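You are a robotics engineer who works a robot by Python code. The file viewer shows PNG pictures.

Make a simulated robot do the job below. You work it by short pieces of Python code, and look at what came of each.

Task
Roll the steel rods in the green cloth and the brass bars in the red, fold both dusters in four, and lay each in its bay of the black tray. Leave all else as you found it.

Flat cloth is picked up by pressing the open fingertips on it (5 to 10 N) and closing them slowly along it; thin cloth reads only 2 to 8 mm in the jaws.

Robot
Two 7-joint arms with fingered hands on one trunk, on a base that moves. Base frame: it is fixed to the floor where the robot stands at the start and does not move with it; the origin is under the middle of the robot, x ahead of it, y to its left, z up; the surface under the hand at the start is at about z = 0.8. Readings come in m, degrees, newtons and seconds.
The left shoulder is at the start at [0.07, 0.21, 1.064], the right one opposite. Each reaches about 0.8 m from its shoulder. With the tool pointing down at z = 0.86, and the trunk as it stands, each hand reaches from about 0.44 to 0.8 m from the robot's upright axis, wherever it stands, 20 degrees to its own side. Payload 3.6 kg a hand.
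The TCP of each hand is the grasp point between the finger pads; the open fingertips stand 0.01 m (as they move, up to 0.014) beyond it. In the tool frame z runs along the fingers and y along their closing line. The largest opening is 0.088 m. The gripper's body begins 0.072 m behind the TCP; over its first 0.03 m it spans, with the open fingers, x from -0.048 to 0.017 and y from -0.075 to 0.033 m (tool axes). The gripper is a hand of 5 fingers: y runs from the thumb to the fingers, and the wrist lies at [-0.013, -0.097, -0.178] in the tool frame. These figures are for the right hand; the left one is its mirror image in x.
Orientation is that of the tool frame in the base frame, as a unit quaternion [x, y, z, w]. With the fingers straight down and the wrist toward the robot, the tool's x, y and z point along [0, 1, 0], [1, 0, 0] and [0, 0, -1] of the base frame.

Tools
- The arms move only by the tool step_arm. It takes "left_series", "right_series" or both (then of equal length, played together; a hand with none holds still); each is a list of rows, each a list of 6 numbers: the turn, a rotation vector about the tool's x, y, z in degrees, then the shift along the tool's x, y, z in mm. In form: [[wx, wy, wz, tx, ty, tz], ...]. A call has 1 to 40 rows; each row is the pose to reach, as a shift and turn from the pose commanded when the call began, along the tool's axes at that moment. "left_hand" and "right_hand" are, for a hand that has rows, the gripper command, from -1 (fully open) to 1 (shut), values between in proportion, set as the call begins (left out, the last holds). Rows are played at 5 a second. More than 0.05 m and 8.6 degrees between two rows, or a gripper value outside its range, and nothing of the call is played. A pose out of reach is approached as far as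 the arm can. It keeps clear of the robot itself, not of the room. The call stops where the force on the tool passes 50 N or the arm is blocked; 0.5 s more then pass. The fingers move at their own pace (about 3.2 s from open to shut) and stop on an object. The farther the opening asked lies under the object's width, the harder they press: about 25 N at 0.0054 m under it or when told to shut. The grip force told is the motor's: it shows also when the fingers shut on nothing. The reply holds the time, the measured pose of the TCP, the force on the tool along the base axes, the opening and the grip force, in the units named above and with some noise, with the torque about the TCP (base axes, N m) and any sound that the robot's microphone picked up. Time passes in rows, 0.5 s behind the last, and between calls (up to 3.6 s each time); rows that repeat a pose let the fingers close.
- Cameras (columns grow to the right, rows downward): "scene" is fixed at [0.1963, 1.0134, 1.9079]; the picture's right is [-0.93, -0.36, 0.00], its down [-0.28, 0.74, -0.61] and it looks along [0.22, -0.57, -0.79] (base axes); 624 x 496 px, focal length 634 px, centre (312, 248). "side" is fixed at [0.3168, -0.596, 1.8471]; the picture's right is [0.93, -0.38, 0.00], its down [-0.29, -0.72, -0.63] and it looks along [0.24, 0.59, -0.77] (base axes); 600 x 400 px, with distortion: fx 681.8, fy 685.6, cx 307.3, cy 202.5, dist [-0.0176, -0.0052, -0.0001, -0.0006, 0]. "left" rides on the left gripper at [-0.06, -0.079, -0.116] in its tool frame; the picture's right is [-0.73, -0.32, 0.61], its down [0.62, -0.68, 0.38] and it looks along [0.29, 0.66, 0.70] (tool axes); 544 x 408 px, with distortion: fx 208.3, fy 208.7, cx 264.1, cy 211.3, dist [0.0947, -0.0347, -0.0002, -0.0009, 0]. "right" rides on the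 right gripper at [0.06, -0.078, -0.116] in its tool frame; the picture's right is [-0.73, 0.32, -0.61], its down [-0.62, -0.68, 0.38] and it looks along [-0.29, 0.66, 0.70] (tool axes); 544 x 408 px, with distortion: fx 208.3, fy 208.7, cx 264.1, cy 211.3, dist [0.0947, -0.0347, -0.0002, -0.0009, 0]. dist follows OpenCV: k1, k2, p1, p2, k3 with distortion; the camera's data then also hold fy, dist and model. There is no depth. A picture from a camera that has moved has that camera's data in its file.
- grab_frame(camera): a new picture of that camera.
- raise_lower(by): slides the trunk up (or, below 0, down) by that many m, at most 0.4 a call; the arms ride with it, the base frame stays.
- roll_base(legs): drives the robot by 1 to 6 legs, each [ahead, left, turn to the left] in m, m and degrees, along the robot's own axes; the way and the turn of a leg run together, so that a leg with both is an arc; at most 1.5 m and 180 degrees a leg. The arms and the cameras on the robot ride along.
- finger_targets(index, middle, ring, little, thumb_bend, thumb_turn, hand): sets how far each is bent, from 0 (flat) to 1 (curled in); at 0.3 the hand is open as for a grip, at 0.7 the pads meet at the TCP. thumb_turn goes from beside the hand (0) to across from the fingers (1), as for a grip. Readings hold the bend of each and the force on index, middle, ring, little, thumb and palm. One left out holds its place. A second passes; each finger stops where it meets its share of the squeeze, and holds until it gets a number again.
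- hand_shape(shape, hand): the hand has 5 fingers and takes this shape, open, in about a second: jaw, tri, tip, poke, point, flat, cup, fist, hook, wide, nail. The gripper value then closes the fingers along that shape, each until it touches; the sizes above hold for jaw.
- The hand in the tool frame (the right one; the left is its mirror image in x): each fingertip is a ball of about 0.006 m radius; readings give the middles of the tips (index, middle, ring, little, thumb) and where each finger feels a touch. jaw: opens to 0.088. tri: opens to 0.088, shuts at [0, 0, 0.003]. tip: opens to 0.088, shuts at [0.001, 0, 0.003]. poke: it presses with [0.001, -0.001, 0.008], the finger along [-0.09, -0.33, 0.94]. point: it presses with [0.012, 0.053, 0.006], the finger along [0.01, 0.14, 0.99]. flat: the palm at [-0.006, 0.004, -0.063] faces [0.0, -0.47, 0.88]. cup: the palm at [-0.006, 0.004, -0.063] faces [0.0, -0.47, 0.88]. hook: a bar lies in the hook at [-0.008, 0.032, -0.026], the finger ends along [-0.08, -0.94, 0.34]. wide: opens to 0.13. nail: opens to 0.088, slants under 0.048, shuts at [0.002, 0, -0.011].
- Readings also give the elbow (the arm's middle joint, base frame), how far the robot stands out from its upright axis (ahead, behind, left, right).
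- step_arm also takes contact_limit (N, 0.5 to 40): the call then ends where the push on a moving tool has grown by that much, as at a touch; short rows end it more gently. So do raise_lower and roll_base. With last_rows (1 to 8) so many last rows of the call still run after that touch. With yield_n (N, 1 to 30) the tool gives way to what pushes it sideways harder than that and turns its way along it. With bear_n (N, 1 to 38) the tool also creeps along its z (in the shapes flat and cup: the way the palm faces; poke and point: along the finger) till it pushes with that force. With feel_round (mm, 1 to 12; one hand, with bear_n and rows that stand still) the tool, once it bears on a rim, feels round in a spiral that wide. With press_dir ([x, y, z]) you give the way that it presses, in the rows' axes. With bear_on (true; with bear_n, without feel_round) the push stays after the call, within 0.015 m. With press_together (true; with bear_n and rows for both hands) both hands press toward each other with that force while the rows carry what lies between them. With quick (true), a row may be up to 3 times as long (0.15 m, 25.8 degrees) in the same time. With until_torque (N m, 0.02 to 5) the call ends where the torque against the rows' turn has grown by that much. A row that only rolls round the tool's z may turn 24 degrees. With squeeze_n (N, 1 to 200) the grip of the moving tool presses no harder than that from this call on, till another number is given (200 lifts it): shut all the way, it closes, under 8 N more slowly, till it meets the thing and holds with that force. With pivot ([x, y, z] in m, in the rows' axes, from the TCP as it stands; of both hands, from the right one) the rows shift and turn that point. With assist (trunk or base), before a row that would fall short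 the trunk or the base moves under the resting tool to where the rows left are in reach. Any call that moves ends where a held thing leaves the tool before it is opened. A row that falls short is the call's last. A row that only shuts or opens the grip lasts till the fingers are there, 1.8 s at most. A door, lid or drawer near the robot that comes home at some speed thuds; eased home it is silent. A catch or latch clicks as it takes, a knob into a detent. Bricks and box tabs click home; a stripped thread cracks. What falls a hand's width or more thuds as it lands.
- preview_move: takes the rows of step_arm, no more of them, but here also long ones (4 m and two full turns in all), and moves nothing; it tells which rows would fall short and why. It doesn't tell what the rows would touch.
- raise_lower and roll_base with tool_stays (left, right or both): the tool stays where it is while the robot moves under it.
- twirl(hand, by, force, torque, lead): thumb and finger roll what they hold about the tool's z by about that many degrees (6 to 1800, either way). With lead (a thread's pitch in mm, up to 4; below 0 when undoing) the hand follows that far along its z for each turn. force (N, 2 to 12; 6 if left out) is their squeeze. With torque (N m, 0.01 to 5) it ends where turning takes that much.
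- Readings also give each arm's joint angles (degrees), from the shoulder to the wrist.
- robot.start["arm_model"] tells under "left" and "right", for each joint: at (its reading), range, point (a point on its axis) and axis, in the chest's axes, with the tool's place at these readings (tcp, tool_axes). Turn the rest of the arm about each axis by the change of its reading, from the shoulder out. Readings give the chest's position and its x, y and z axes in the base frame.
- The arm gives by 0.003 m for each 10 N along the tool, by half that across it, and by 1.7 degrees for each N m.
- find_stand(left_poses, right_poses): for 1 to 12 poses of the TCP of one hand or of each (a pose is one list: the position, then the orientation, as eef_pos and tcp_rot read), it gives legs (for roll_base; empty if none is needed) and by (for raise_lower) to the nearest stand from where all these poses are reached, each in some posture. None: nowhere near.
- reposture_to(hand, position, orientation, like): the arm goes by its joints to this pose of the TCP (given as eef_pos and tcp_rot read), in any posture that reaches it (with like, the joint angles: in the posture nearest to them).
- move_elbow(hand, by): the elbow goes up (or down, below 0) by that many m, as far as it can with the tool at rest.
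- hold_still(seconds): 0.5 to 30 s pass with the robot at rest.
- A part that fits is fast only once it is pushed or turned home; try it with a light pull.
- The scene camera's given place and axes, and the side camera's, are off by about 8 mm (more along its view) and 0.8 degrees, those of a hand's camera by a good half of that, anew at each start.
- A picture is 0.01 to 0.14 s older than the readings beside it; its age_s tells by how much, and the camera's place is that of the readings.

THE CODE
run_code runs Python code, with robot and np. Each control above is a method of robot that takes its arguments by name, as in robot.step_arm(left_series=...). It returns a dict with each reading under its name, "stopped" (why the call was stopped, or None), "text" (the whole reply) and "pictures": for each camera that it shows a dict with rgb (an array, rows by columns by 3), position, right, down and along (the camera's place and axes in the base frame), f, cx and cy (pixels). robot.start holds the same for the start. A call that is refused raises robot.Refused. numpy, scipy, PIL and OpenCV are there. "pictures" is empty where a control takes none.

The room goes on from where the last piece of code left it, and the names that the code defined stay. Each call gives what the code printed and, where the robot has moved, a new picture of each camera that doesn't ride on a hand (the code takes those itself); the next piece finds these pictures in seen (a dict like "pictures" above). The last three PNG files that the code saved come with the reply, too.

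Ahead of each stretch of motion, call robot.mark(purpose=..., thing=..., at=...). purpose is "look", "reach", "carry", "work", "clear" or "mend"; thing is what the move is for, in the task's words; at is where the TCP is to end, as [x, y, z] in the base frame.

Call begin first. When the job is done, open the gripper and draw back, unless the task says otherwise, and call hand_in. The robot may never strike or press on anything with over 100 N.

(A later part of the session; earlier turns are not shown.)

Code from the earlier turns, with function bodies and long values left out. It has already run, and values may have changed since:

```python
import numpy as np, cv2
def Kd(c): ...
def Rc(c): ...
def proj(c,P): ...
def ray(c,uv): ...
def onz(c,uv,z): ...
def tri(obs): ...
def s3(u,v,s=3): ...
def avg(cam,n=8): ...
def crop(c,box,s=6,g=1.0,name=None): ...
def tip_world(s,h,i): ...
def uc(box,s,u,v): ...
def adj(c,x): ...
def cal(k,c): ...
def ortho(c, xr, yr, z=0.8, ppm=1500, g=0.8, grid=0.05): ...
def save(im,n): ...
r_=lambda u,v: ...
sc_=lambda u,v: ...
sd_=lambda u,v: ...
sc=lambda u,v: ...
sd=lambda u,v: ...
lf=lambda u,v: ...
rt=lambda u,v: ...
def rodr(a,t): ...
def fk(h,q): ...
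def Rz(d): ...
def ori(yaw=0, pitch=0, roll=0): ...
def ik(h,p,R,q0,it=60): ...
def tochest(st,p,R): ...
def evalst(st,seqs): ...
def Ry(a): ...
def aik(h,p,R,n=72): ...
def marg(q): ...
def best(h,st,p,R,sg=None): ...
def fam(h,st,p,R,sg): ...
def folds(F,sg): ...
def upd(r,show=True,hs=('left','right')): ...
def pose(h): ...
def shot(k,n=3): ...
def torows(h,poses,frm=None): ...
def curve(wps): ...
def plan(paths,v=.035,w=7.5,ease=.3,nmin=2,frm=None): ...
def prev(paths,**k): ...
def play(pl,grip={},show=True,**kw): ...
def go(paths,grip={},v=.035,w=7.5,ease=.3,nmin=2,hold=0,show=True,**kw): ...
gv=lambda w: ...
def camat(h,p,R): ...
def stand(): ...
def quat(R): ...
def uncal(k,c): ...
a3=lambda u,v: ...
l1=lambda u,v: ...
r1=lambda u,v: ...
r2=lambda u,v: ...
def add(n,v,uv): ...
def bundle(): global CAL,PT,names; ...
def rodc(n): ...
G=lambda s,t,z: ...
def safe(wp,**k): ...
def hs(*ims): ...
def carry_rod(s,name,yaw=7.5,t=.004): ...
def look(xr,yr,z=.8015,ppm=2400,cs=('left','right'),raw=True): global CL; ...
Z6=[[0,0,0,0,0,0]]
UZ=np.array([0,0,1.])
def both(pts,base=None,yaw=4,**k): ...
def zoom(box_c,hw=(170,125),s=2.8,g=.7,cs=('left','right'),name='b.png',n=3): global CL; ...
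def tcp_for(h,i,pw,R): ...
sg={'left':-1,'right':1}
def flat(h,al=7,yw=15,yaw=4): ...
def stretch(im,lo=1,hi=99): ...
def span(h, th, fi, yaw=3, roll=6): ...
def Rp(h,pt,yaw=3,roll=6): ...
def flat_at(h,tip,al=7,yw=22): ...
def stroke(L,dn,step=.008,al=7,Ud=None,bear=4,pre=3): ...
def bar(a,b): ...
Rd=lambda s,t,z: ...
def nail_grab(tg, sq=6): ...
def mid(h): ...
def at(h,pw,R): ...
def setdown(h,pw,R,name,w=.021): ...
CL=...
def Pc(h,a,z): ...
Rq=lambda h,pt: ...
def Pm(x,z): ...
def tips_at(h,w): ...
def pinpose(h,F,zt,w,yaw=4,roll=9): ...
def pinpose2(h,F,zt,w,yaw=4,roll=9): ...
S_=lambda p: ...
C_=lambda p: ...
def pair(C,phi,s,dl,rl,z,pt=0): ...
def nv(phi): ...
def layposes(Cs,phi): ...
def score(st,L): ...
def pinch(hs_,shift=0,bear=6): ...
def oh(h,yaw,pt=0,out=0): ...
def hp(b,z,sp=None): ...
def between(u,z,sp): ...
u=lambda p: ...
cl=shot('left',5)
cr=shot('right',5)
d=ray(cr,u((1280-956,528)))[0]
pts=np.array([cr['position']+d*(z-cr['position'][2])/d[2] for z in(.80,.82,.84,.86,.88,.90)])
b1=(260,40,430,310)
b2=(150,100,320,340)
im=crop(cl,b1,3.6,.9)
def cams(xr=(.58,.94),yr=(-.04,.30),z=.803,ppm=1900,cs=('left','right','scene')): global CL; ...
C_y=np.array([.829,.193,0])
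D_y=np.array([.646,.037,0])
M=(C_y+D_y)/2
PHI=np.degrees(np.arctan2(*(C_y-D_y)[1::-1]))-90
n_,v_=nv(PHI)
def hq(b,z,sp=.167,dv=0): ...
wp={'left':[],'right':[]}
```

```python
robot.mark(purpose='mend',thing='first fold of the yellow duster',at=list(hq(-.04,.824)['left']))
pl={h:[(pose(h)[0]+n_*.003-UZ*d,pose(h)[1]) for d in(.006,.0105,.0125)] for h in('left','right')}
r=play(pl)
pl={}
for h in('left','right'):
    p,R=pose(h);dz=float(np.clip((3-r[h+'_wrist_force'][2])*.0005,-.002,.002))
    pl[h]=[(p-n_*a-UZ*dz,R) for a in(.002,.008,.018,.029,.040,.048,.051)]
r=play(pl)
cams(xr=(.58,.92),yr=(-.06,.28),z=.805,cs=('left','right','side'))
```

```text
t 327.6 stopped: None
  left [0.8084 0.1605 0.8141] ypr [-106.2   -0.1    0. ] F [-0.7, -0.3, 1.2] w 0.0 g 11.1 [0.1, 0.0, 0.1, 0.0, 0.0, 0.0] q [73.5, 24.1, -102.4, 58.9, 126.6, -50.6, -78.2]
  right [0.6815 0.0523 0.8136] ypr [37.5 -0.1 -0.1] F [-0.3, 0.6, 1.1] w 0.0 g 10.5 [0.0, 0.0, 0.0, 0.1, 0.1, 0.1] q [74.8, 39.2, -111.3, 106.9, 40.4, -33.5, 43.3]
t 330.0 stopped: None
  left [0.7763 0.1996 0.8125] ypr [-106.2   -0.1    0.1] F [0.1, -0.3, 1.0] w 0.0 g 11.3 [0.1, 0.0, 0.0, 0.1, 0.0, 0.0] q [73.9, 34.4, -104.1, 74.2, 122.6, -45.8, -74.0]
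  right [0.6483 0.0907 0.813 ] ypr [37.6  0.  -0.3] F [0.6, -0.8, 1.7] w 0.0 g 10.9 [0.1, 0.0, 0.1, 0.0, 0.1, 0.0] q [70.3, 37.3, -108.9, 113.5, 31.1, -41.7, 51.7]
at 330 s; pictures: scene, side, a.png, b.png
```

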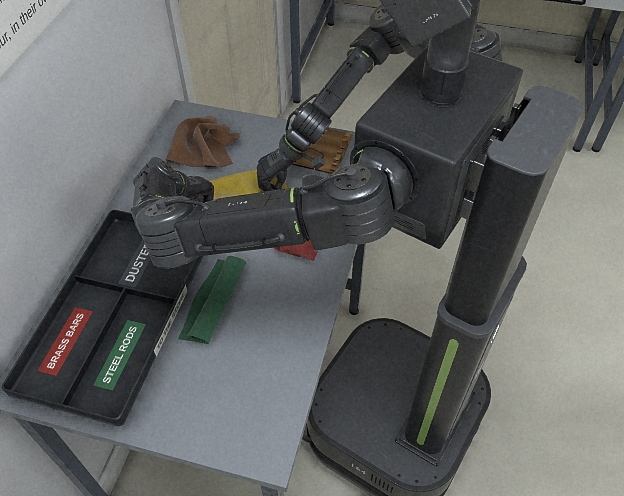

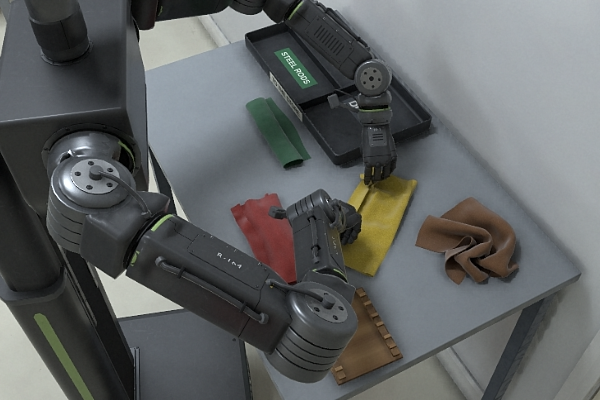

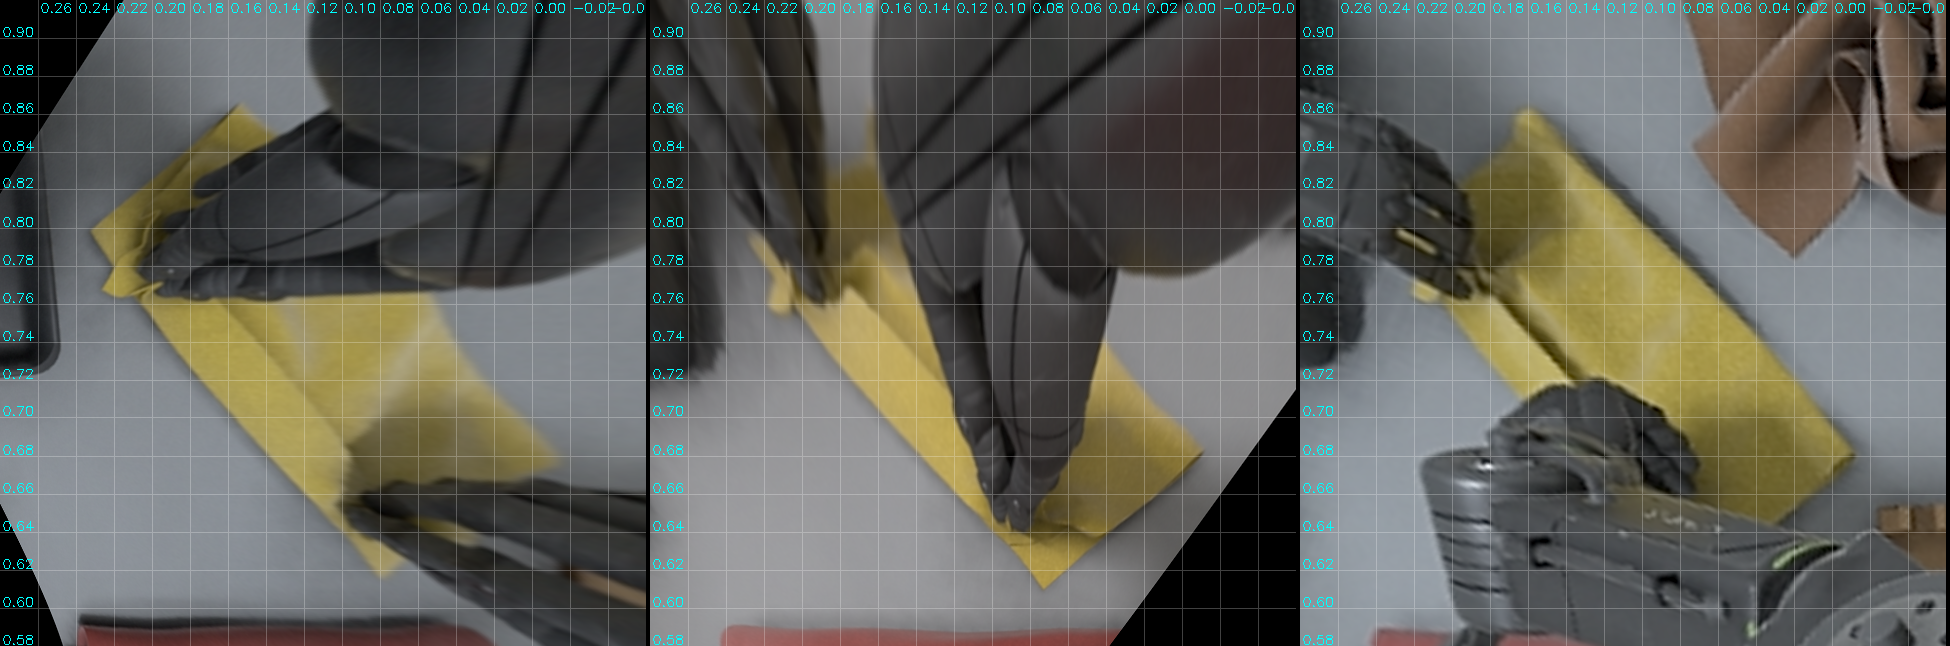

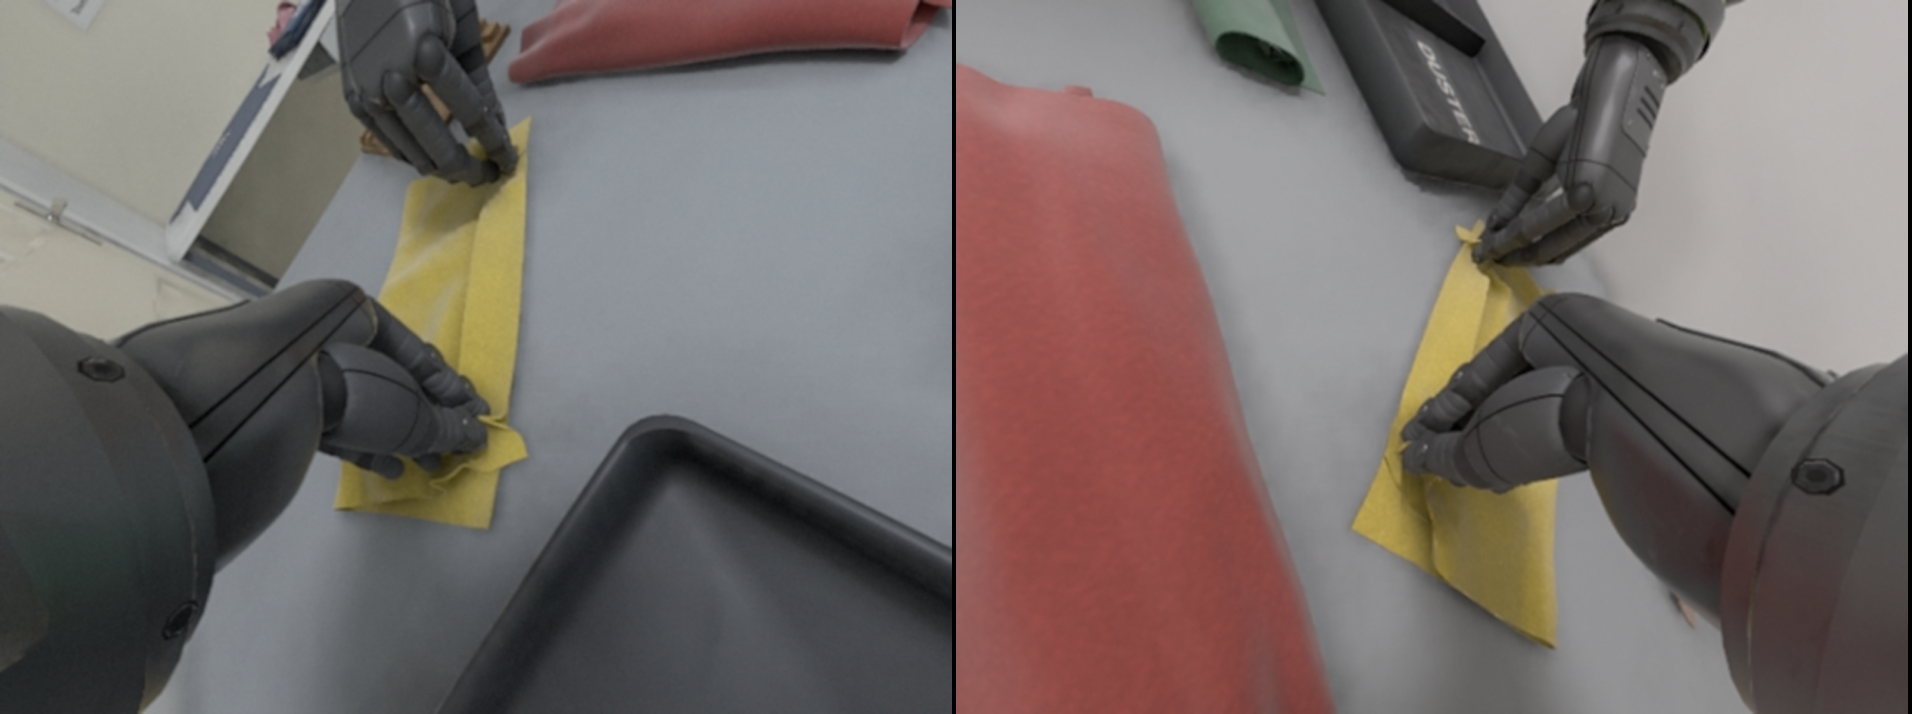

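```python
C_y=np.array([.798,.232,0]);D_y=np.array([.613,.076,0]);M=(C_y+D_y)/2;PHI=np.degrees(np.arctan2(*(C_y-D_y)[1::-1]))-90;n_,v_=nv(PHI);print(PHI,M)
wp={'left':[],'right':[]}
for b,z,yl,yr in((.013,.836,-106,38),(.045,.888,-104,38),(.098,.927,-100,38),(.130,.925,-98,38)):
    P=hq(b,z);wp['left'].append((P['left'],oh('left',yl,0)));wp['right'].append((P['right'],oh('right',yr,0)))
if safe(wp,v=.02):
    r=go(wp,v=.02)
    cams(xr=(.58,.92),yr=(-.06,.28),z=.803,cs=('left','right','side'))
```

```text
-49.86096517309846 [0.7055 0.154  0.    ]
t 333.7 stopped: None
  left [0.8532 0.1073 0.9244] ypr [-98.    0.1  -0.1] F [-0.2, -0.2, -0.1] w 0.0 g 11.1 [0.1, 0.0, 0.1, 0.0, 0.0, 0.0] q [84.7, 17.2, -101.1, 52.8, 127.2, -55.7, -63.6]
  right [0.7258 0.0002 0.9244] ypr [38.  -0.1 -0.1] F [-0.2, 0.8, 0.1] w 0.0 g 11.1 [0.0, 0.0, 0.1, 0.0, 0.0, 0.0] q [92.2, 45.3, -111.0, 106.6, 74.1, -34.9, 18.2]
at 334 s; pictures: scene, side, a.png, b.png
```

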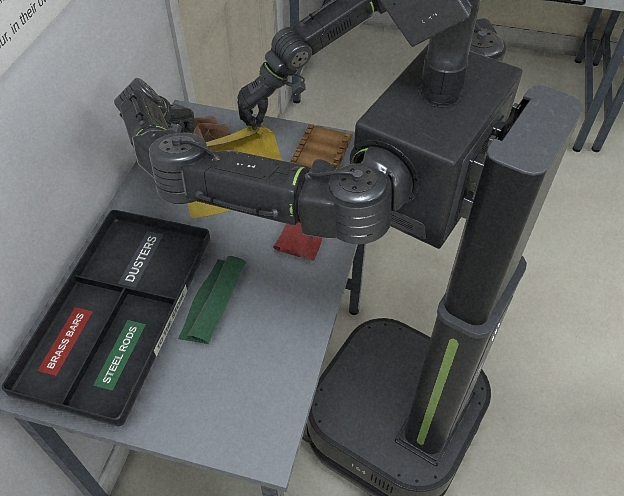

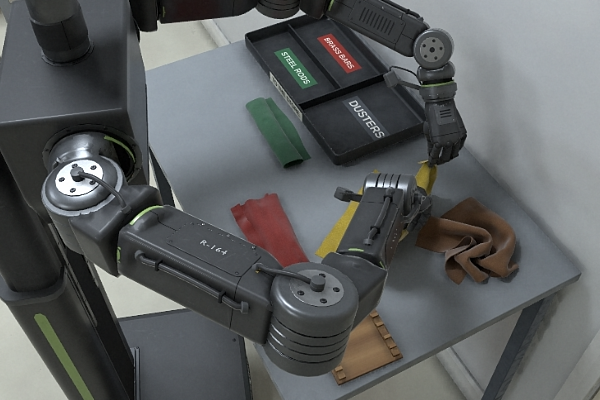

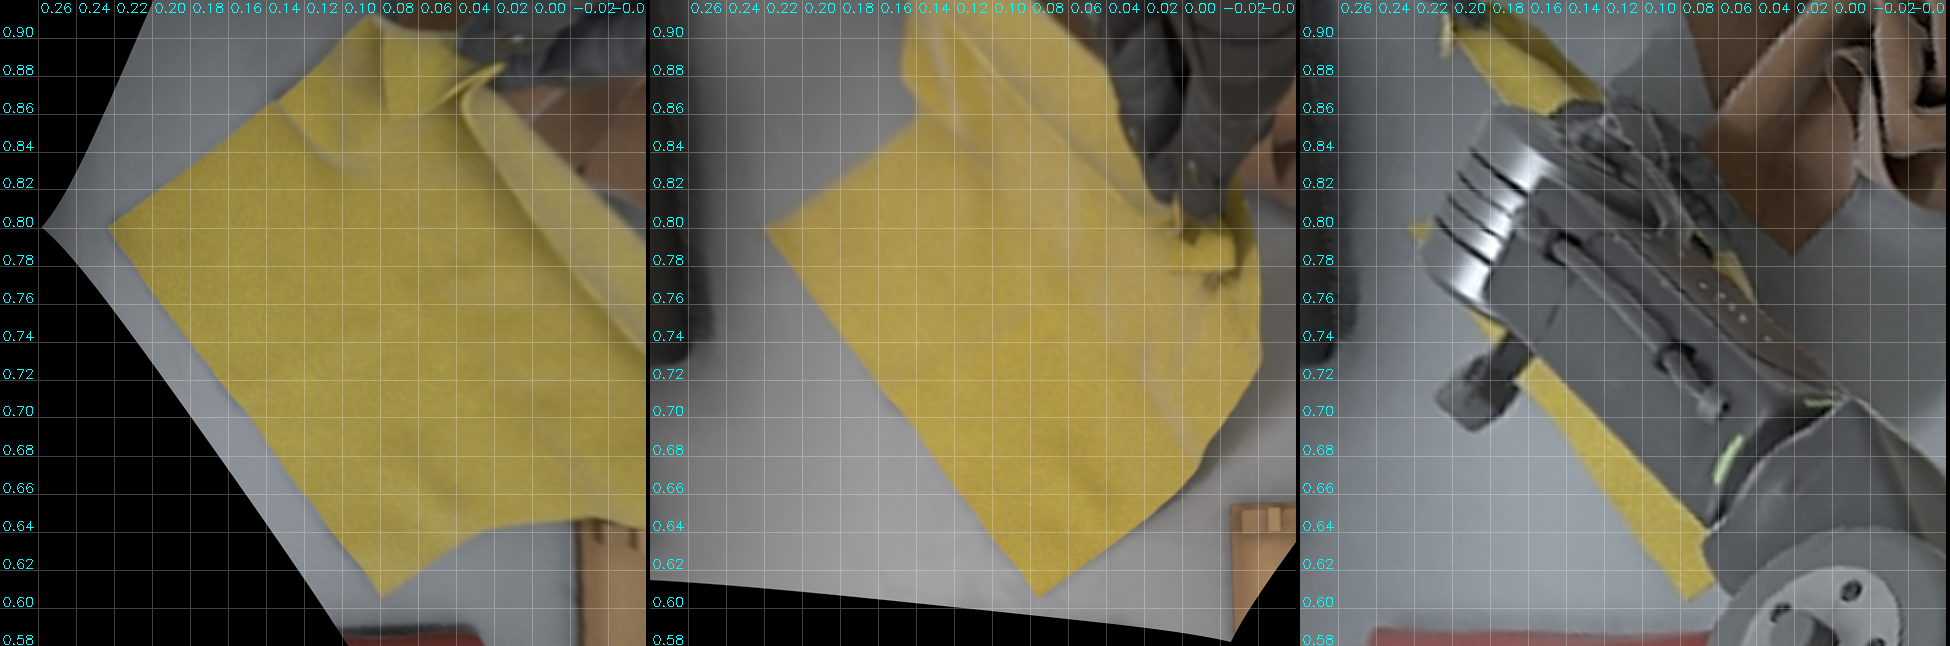

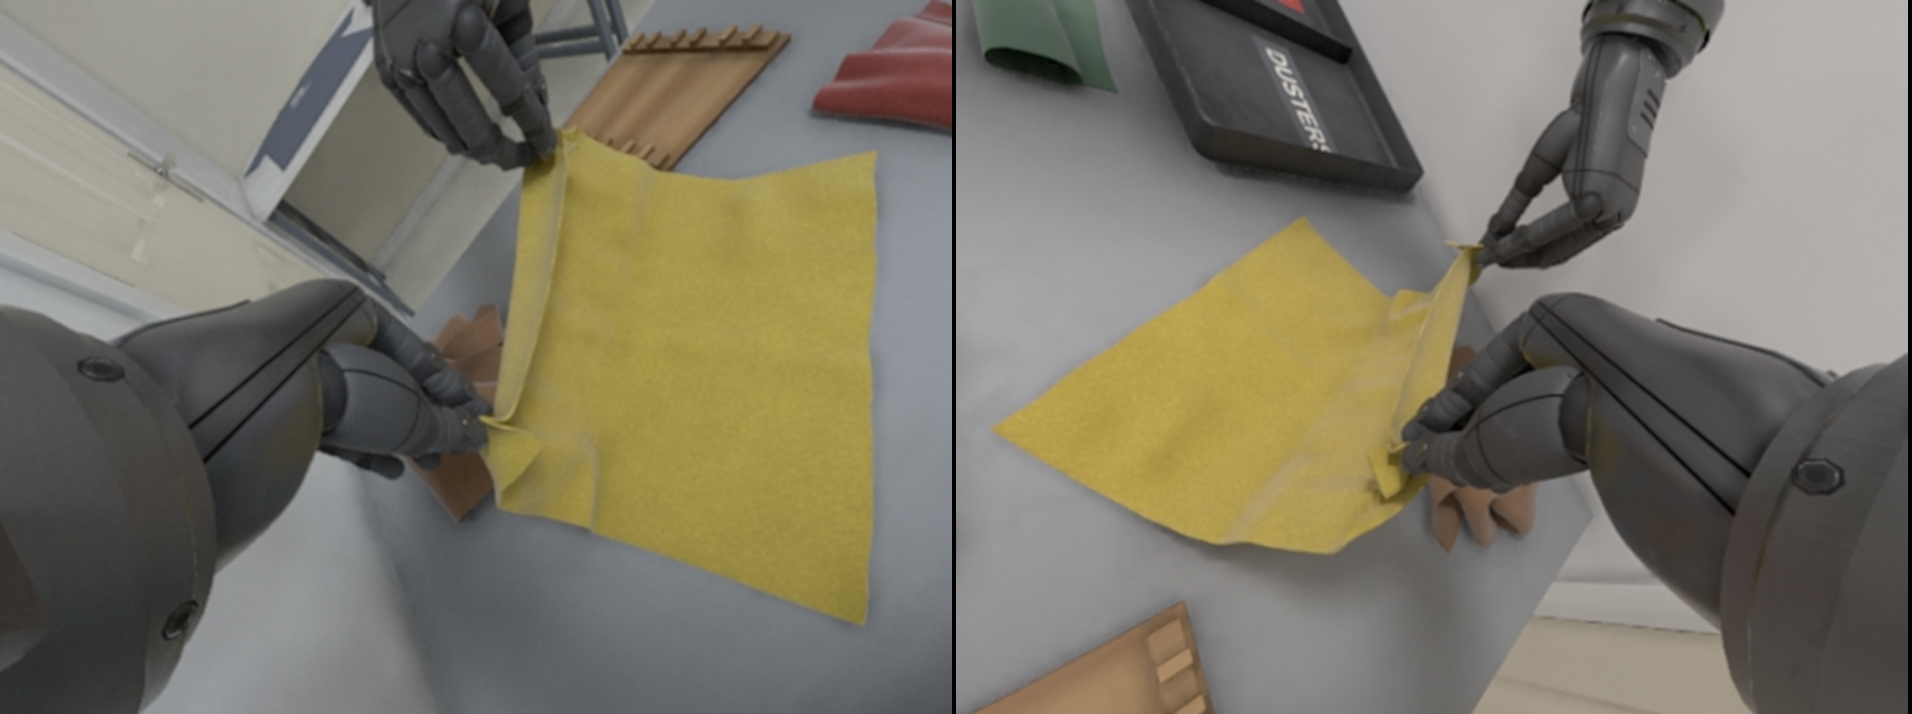

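```python
C_y=np.array([.800,.221,0]);D_y=np.array([.606,.077,0]);M=(C_y+D_y)/2;PHI=np.degrees(np.arctan2(*(C_y-D_y)[1::-1]))-90;n_,v_=nv(PHI);print(PHI,M,[((pose(h)[0]-M)@n_,(pose(h)[0]-M)@v_) for h in('left','right')])
wp={'left':[],'right':[]}
for b,z,yl,yr in((.112,.918,-100,37),(.082,.893,-103,37),(.045,.858,-106,36),(.012,.826,-108,36)):
    P=hq(b,z,.168);wp['left'].append((P['left'],oh('left',yl,0)));wp['right'].append((P['right'],oh('right',yr,0)))
if safe(wp,v=.02):
    robot.mark(purpose='work',thing='fold the yellow duster',at=list(wp['left'][-1][0]))
    r=go(wp,v=.02)
    cams(xr=(.58,.92),yr=(-.06,.28),z=.805,cs=('left','right','side'))
```

```text
-53.4146817003066 [0.703 0.149 0.   ] [(np.float64(0.12300593306410632), np.float64(0.09575213016444367)), (np.float64(0.13307120626086846), np.float64(-0.07037992657198072))]
t 336.5 stopped: None
  left [0.7778 0.19   0.8258] ypr [-107.7   -0.2    0.3] F [0.2, -0.1, 0.4] w 0.0 g 11.0 [0.0, 0.0, 0.0, 0.1, 0.0, 0.0] q [75.4, 33.5, -103.8, 74.5, 122.6, -47.3, -73.7]
  right [0.6425 0.0902 0.8262] ypr [36.3  0.1  0.1] F [-0.3, -0.4, -0.3] w 0.0 g 10.7 [0.1, 0.1, 0.0, 0.1, 0.0, 0.0] q [71.6, 38.4, -108.6, 116.7, 31.2, -44.1, 53.8]
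at 337 s; pictures: scene, side, a.png, b.png
```

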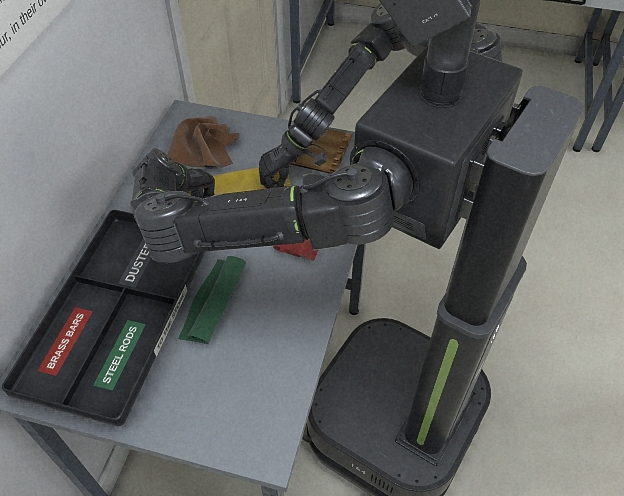

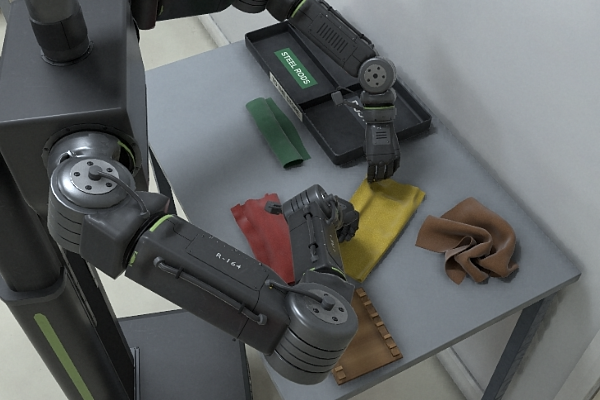

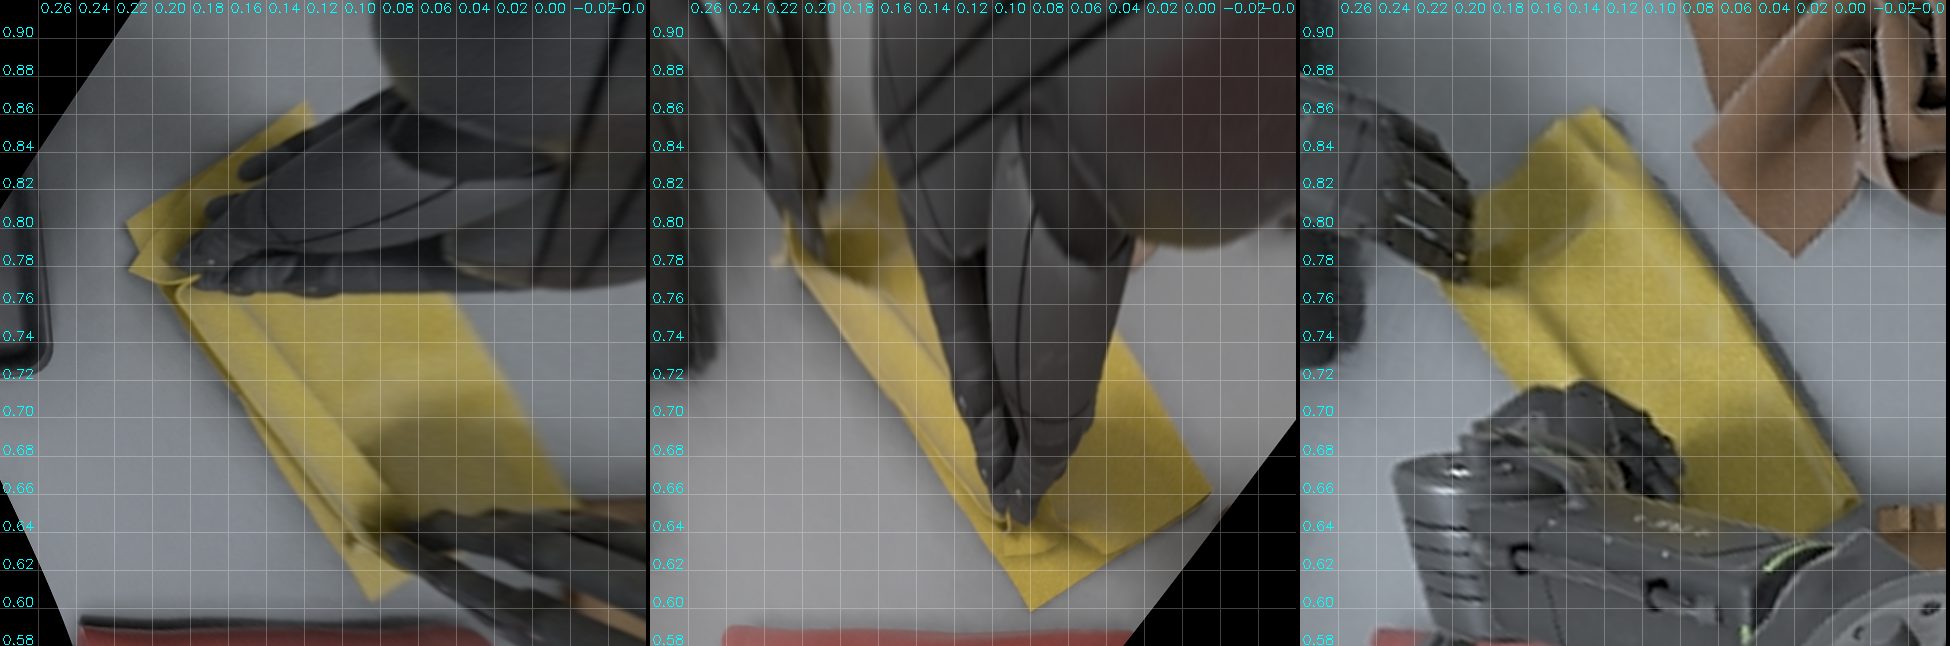

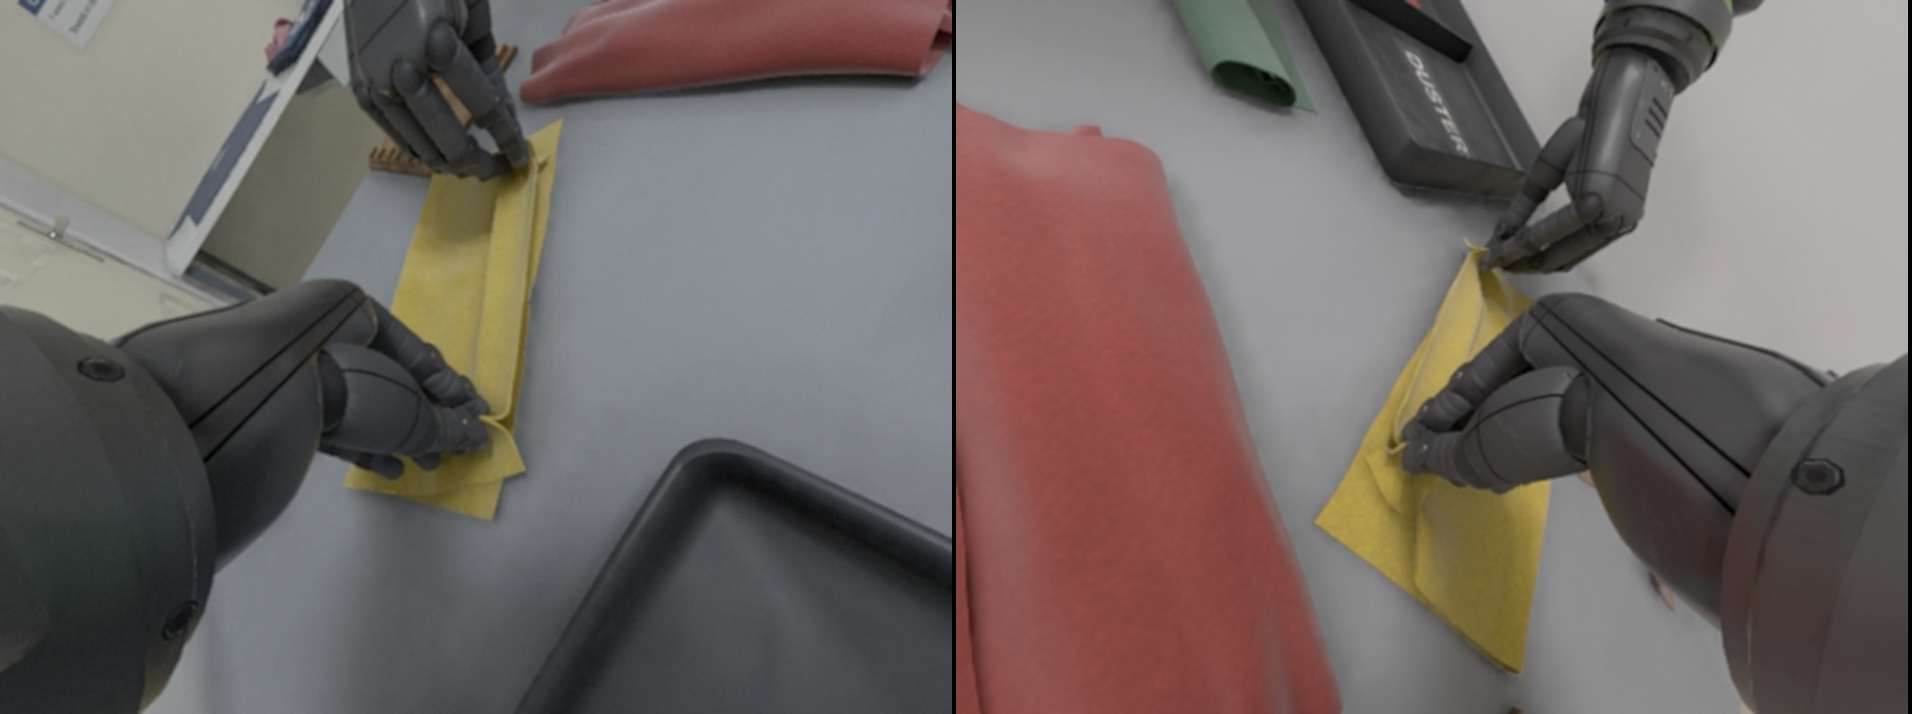

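```python
C_y=np.array([.803,.213,0]);D_y=np.array([.601,.082,0]);M=(C_y+D_y)/2;PHI=np.degrees(np.arctan2(*(C_y-D_y)[1::-1]))-90;n_,v_=nv(PHI);print(PHI,M,[((pose(h)[0]-M)@n_,(pose(h)[0]-M)@v_) for h in('left','right')])
pl={}
for h,yw in(('left',-112),('right',33)):
    pl[h]=[(M+n_*.009-sg[h]*v_*.084+UZ*z,oh(h,yw,0)) for z in(.821,.8165)]
r=play(pl,show=False)
pl={}
for h,yw,b in(('left',-114,.016),('right',33,.010)):
    rows=[(.087,.8145,-1),(.091,.8138,-2),(.096,.8136,-3),(.101,.8136,-3),(.107,.8136,-3),(.113,.8142,-3),(.116,.820,-2),(.114,.835,0),(.108,.855,0)]
    pl[h]=[(M+n_*(.009+(b-.009)*min(1,(i+1)/5))-sg[h]*v_*a+UZ*z,oh(h,yw,pt)) for i,(a,z,pt) in enumerate(rows)]
robot.mark(purpose='clear',thing='yellow duster',at=list(pl['left'][-1][0]))
r=play(pl,grip={'left':gv(.027),'right':gv(.027)})
cams(xr=(.58,.92),yr=(-.06,.28),z=.805,cs=('left','right','side'))
```

```text
-57.035992195553106 [0.702  0.1475 0.    ] [(np.float64(0.005585663649243873), np.float64(0.08672191396410442)), (np.float64(0.015700748929585628), np.float64(-0.08109886856824892))]
t 340.5 stopped: None
  left [0.8015 0.1927 0.8546] ypr [-114.    -0.2   -0.1] F [0.1, -0.4, -0.2] w 0.026 g 0.0 [0.0, 0.0, 0.0, 0.1, 0.0, 0.0] q [76.9, 30.4, -100.3, 65.9, 125.8, -58.4, -81.8]
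  right [0.6175 0.0799 0.8547] ypr [32.9 -0.1  0.1] F [-1.0, 0.0, -0.6] w 0.0277 g 0.0 [0.1, 0.1, 0.1, 0.0, 0.0, 0.1] q [72.3, 43.4, -107.1, 126.0, 29.4, -50.6, 58.0]
at 340 s; pictures: scene, side, a.png, b.png
```

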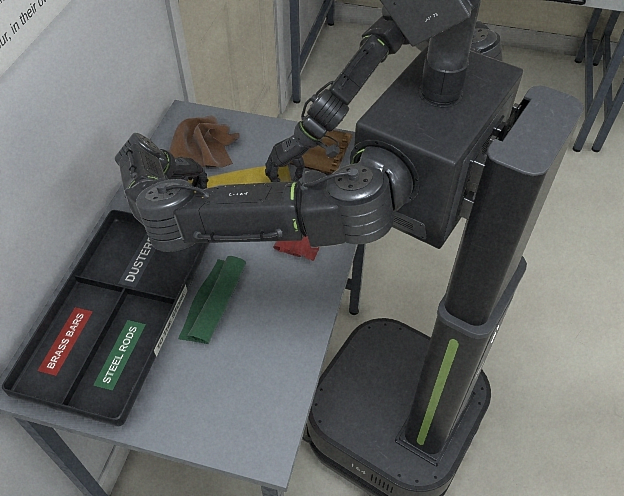

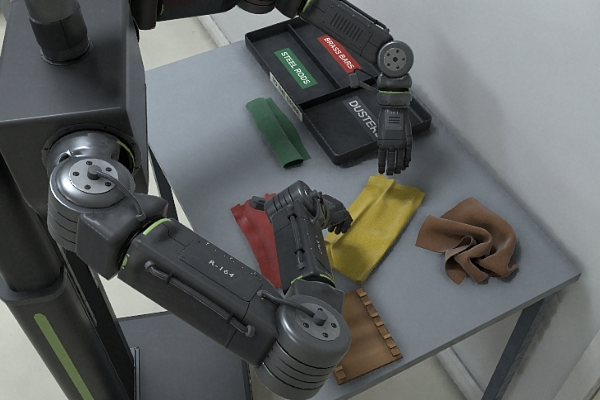

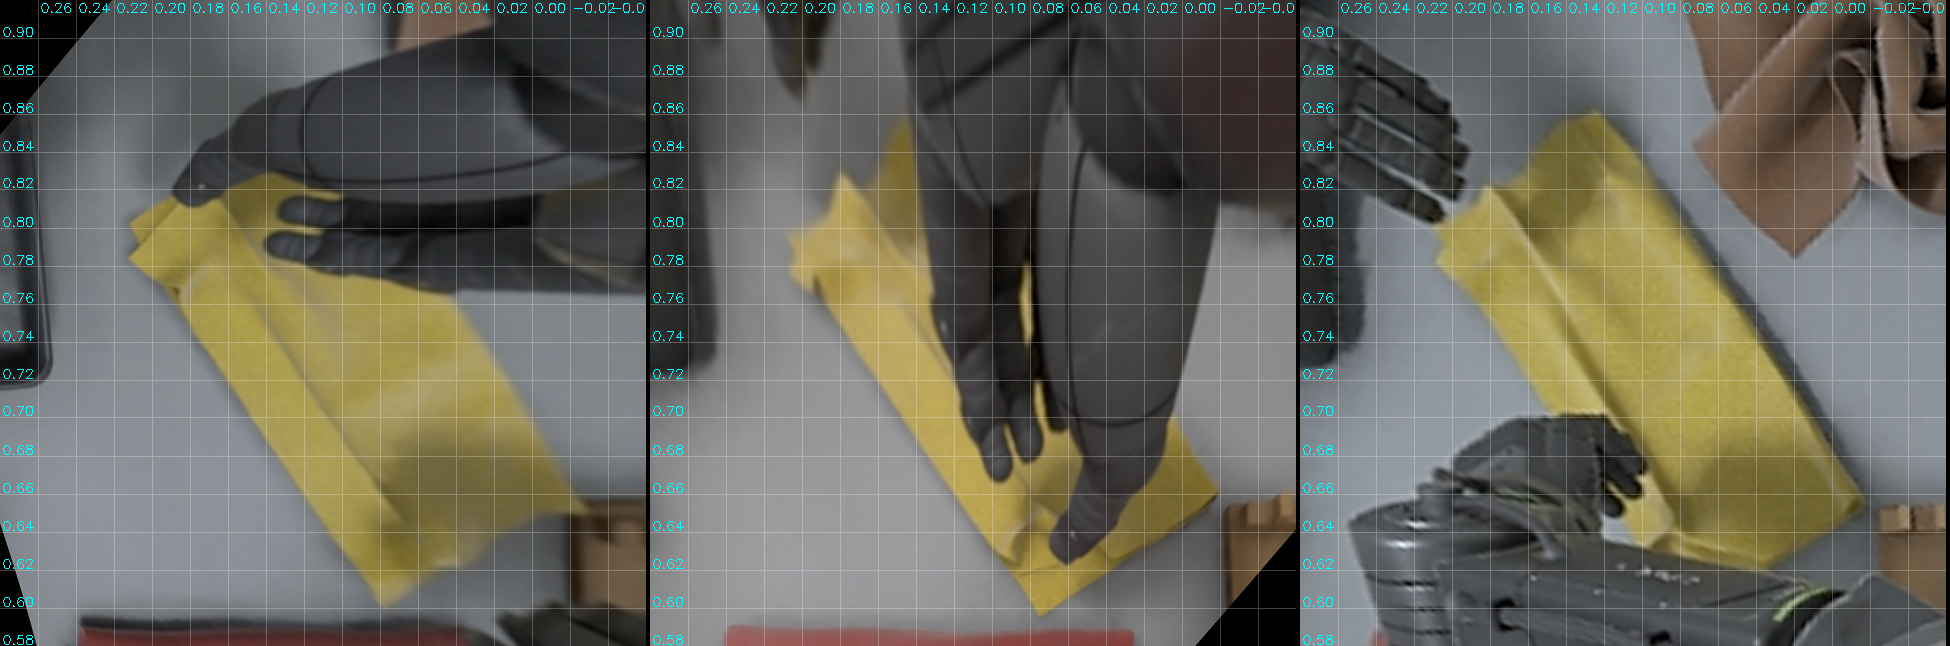

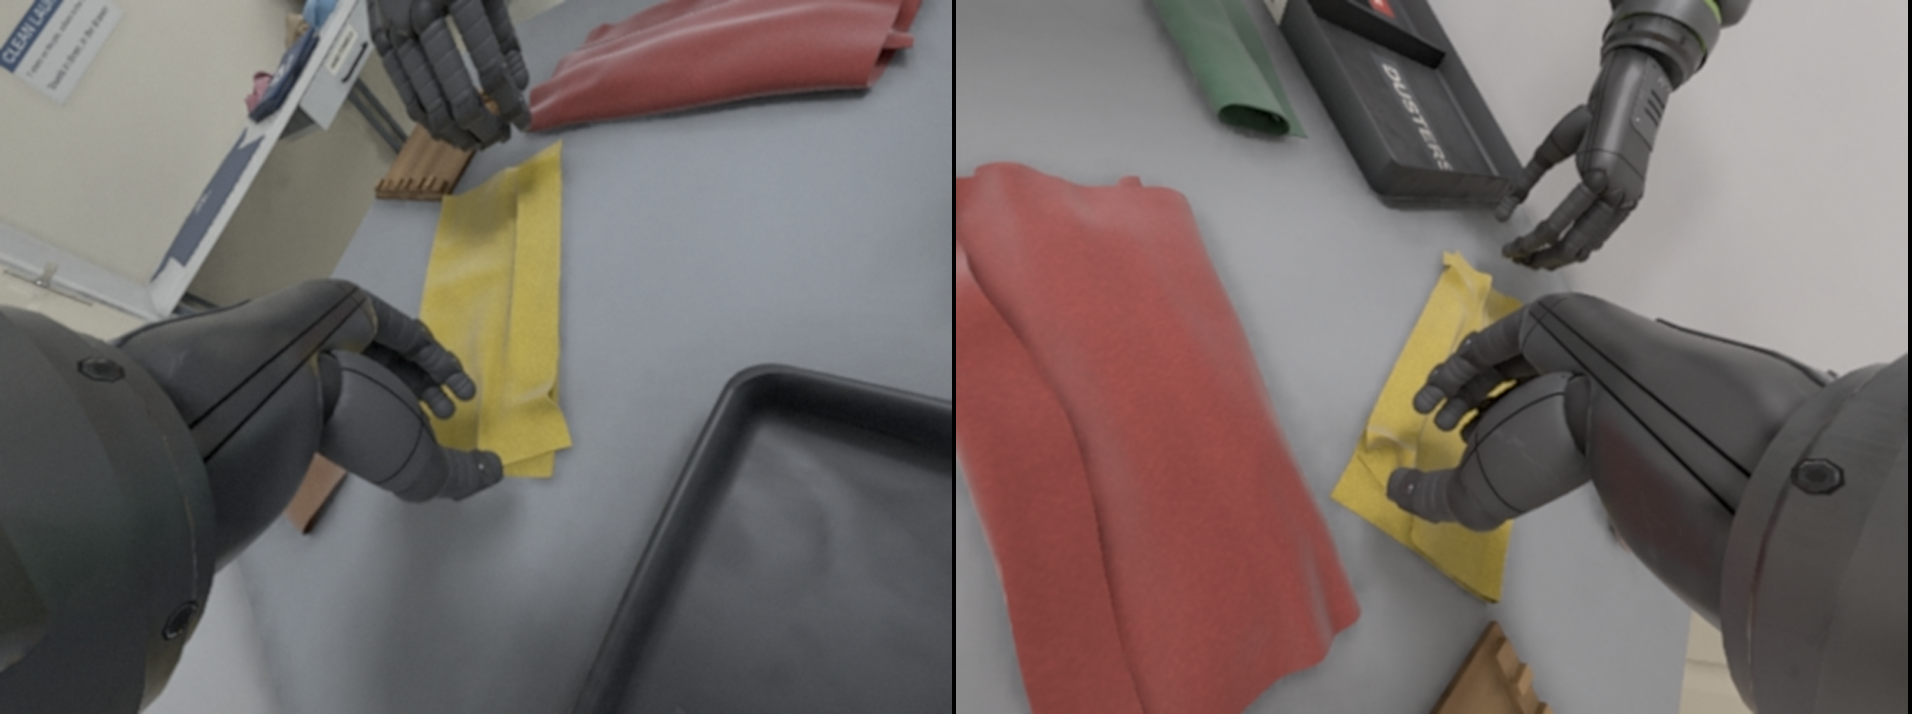

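```python
Cc=M+n_*.056;PH2=PHI+90
def pr2(C,phi,z,s=.088,dl=22,out=4,pt=-1.5):
    v=Rz(phi)@[0,1,0]
    return {h:(np.r_[np.array(C)[:2],z]-sg[h]*v*s/2,oh(h,phi+sg[h]*dl,pt,out)) for h in('left','right')}
P=pr2(Cc,PH2,.8165);print({h:P[h][0] for h in P})
wp={'left':[(np.array([.76,.195,.875]),oh('left',-60,5,2)),(np.array([.712,.155,.862]),oh('left',-5,3,4)),(P['left'][0]+[0,0,.02],P['left'][1]),P['left']],
    'right':[(np.array([.67,.045,.872]),oh('right',42,0,2)),(np.array([.745,.052,.862]),oh('right',53,0,4)),(P['right'][0]+[0,0,.02],P['right'][1]),P['right']]}
ok=safe(wp,v=.04,w=8.3);print(ok,len(plan(wp,v=.04,w=8.3)['left']))
```

```text
{'left': array([0.7085, 0.1374, 0.8165]), 'right': array([0.7564, 0.0636, 0.8165])}
True 22
at 340 s; pictures: scene, side
```

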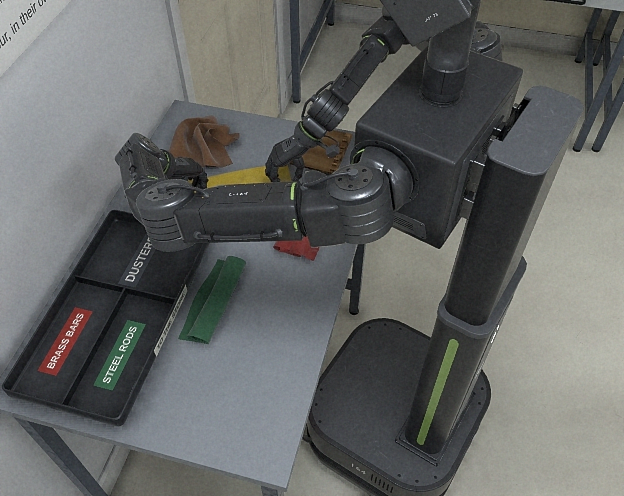

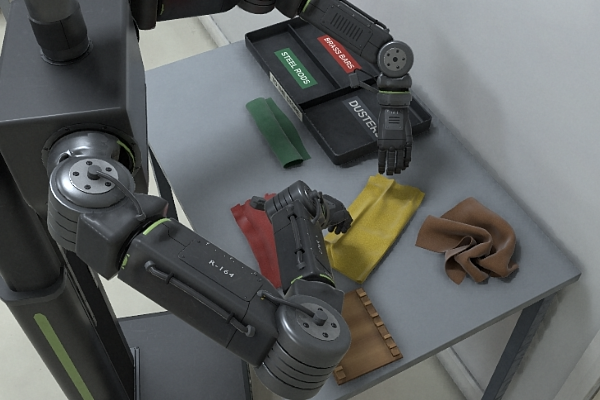

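```python
for s_,dl,out in((.076,18,9),(.078,20,8),(.082,20,7)):
    P=pr2(Cc,PH2,.8165,s_,dl,out,-2)
    wp={'left':[(np.array([.76,.195,.875]),oh('left',-60,5,2)),(np.array([.714,.152,.862]),oh('left',-3,3,out)),(P['left'][0]+[0,0,.02],P['left'][1]),P['left']],
        'right':[(np.array([.67,.045,.872]),oh('right',42,0,4)),(np.array([.743,.055,.862]),oh('right',51,0,out)),(P['right'][0]+[0,0,.02],P['right'][1]),P['right']]}
    ok=safe(wp,v=.04,w=8.3);print(s_,ok)
    if ok: break
if ok:
    robot.mark(purpose='reach',thing='middle of the yellow duster',at=list(P['left'][0]))
    r=go(wp,grip={'left':gv(.031),'right':gv(.031)},v=.04,w=8.3)
    r=upd(robot.step_arm(left_series=Z6*3,right_series=Z6*3,bear_n=6.5))
    for h in P: T=np.array([tip_world(r,h,i) for i in range(5)]);print(h,np.c_[(T-M)@n_,(T-M)@v_,T[:,2]].round(4).tolist(),r[h+'_ft_torque'])
    cams(xr=(.58,.92),yr=(-.06,.28),z=.805,cs=('left','right','side'))
```

```text
0.076 True
t 345.5 stopped: None
  left [0.7118 0.1322 0.8172] ypr [15.4 -1.9 -8.9] F [0.2, 0.2, 0.3] w 0.0294 g 0.0 [0.0, 0.0, 0.0, 0.0, 0.0, 0.1] q [84.6, 12.3, -125.8, 104.8, 37.3, -79.2, 144.7]
  right [0.7529 0.0687 0.8167] ypr [50.8 -1.9  9. ] F [-0.6, 0.5, 0.7] w 0.0308 g 0.2 [0.0, 0.1, 0.0, 0.0, 0.1, 0.0] q [75.3, 28.1, -107.8, 78.7, 108.4, -28.2, -26.2]
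t 346.4 stopped: None
  left [0.7116 0.1313 0.8126] ypr [15.3 -1.9 -8.9] F [0.4, -0.7, 2.3] w 0.0294 g 0.0 [0.1, 0.0, 0.0, 0.1, 0.1, 0.0] q [83.9, 12.1, -125.9, 104.0, 36.8, -78.9, 144.7]
  right [0.7523 0.0692 0.8113] ypr [50.8 -1.9  9. ] F [-0.1, 0.3, 3.8] w 0.0311 g 0.1 [0.0, 0.0, 0.0, 0.0, 0.0, 0.0] q [74.5, 27.7, -107.7, 78.1, 108.2, -27.9, -26.6]
left [[0.0306, 0.0176, 0.81], [0.0171, 0.0213, 0.8077], [0.0033, 0.0269, 0.8101], [-0.0095, 0.0337, 0.8176], [0.0125, -0.0222, 0.8085]] [0.05, 0.13, 0.05]
right [[0.0809, 0.0192, 0.8085], [0.0942, 0.0223, 0.8074], [0.1076, 0.0275, 0.8094], [0.1225, 0.0322, 0.8184], [0.1001, -0.0214, 0.8086]] [-0.2, -0.05, -0.02]
at 346 s; pictures: scene, side, a.png, b.png
```

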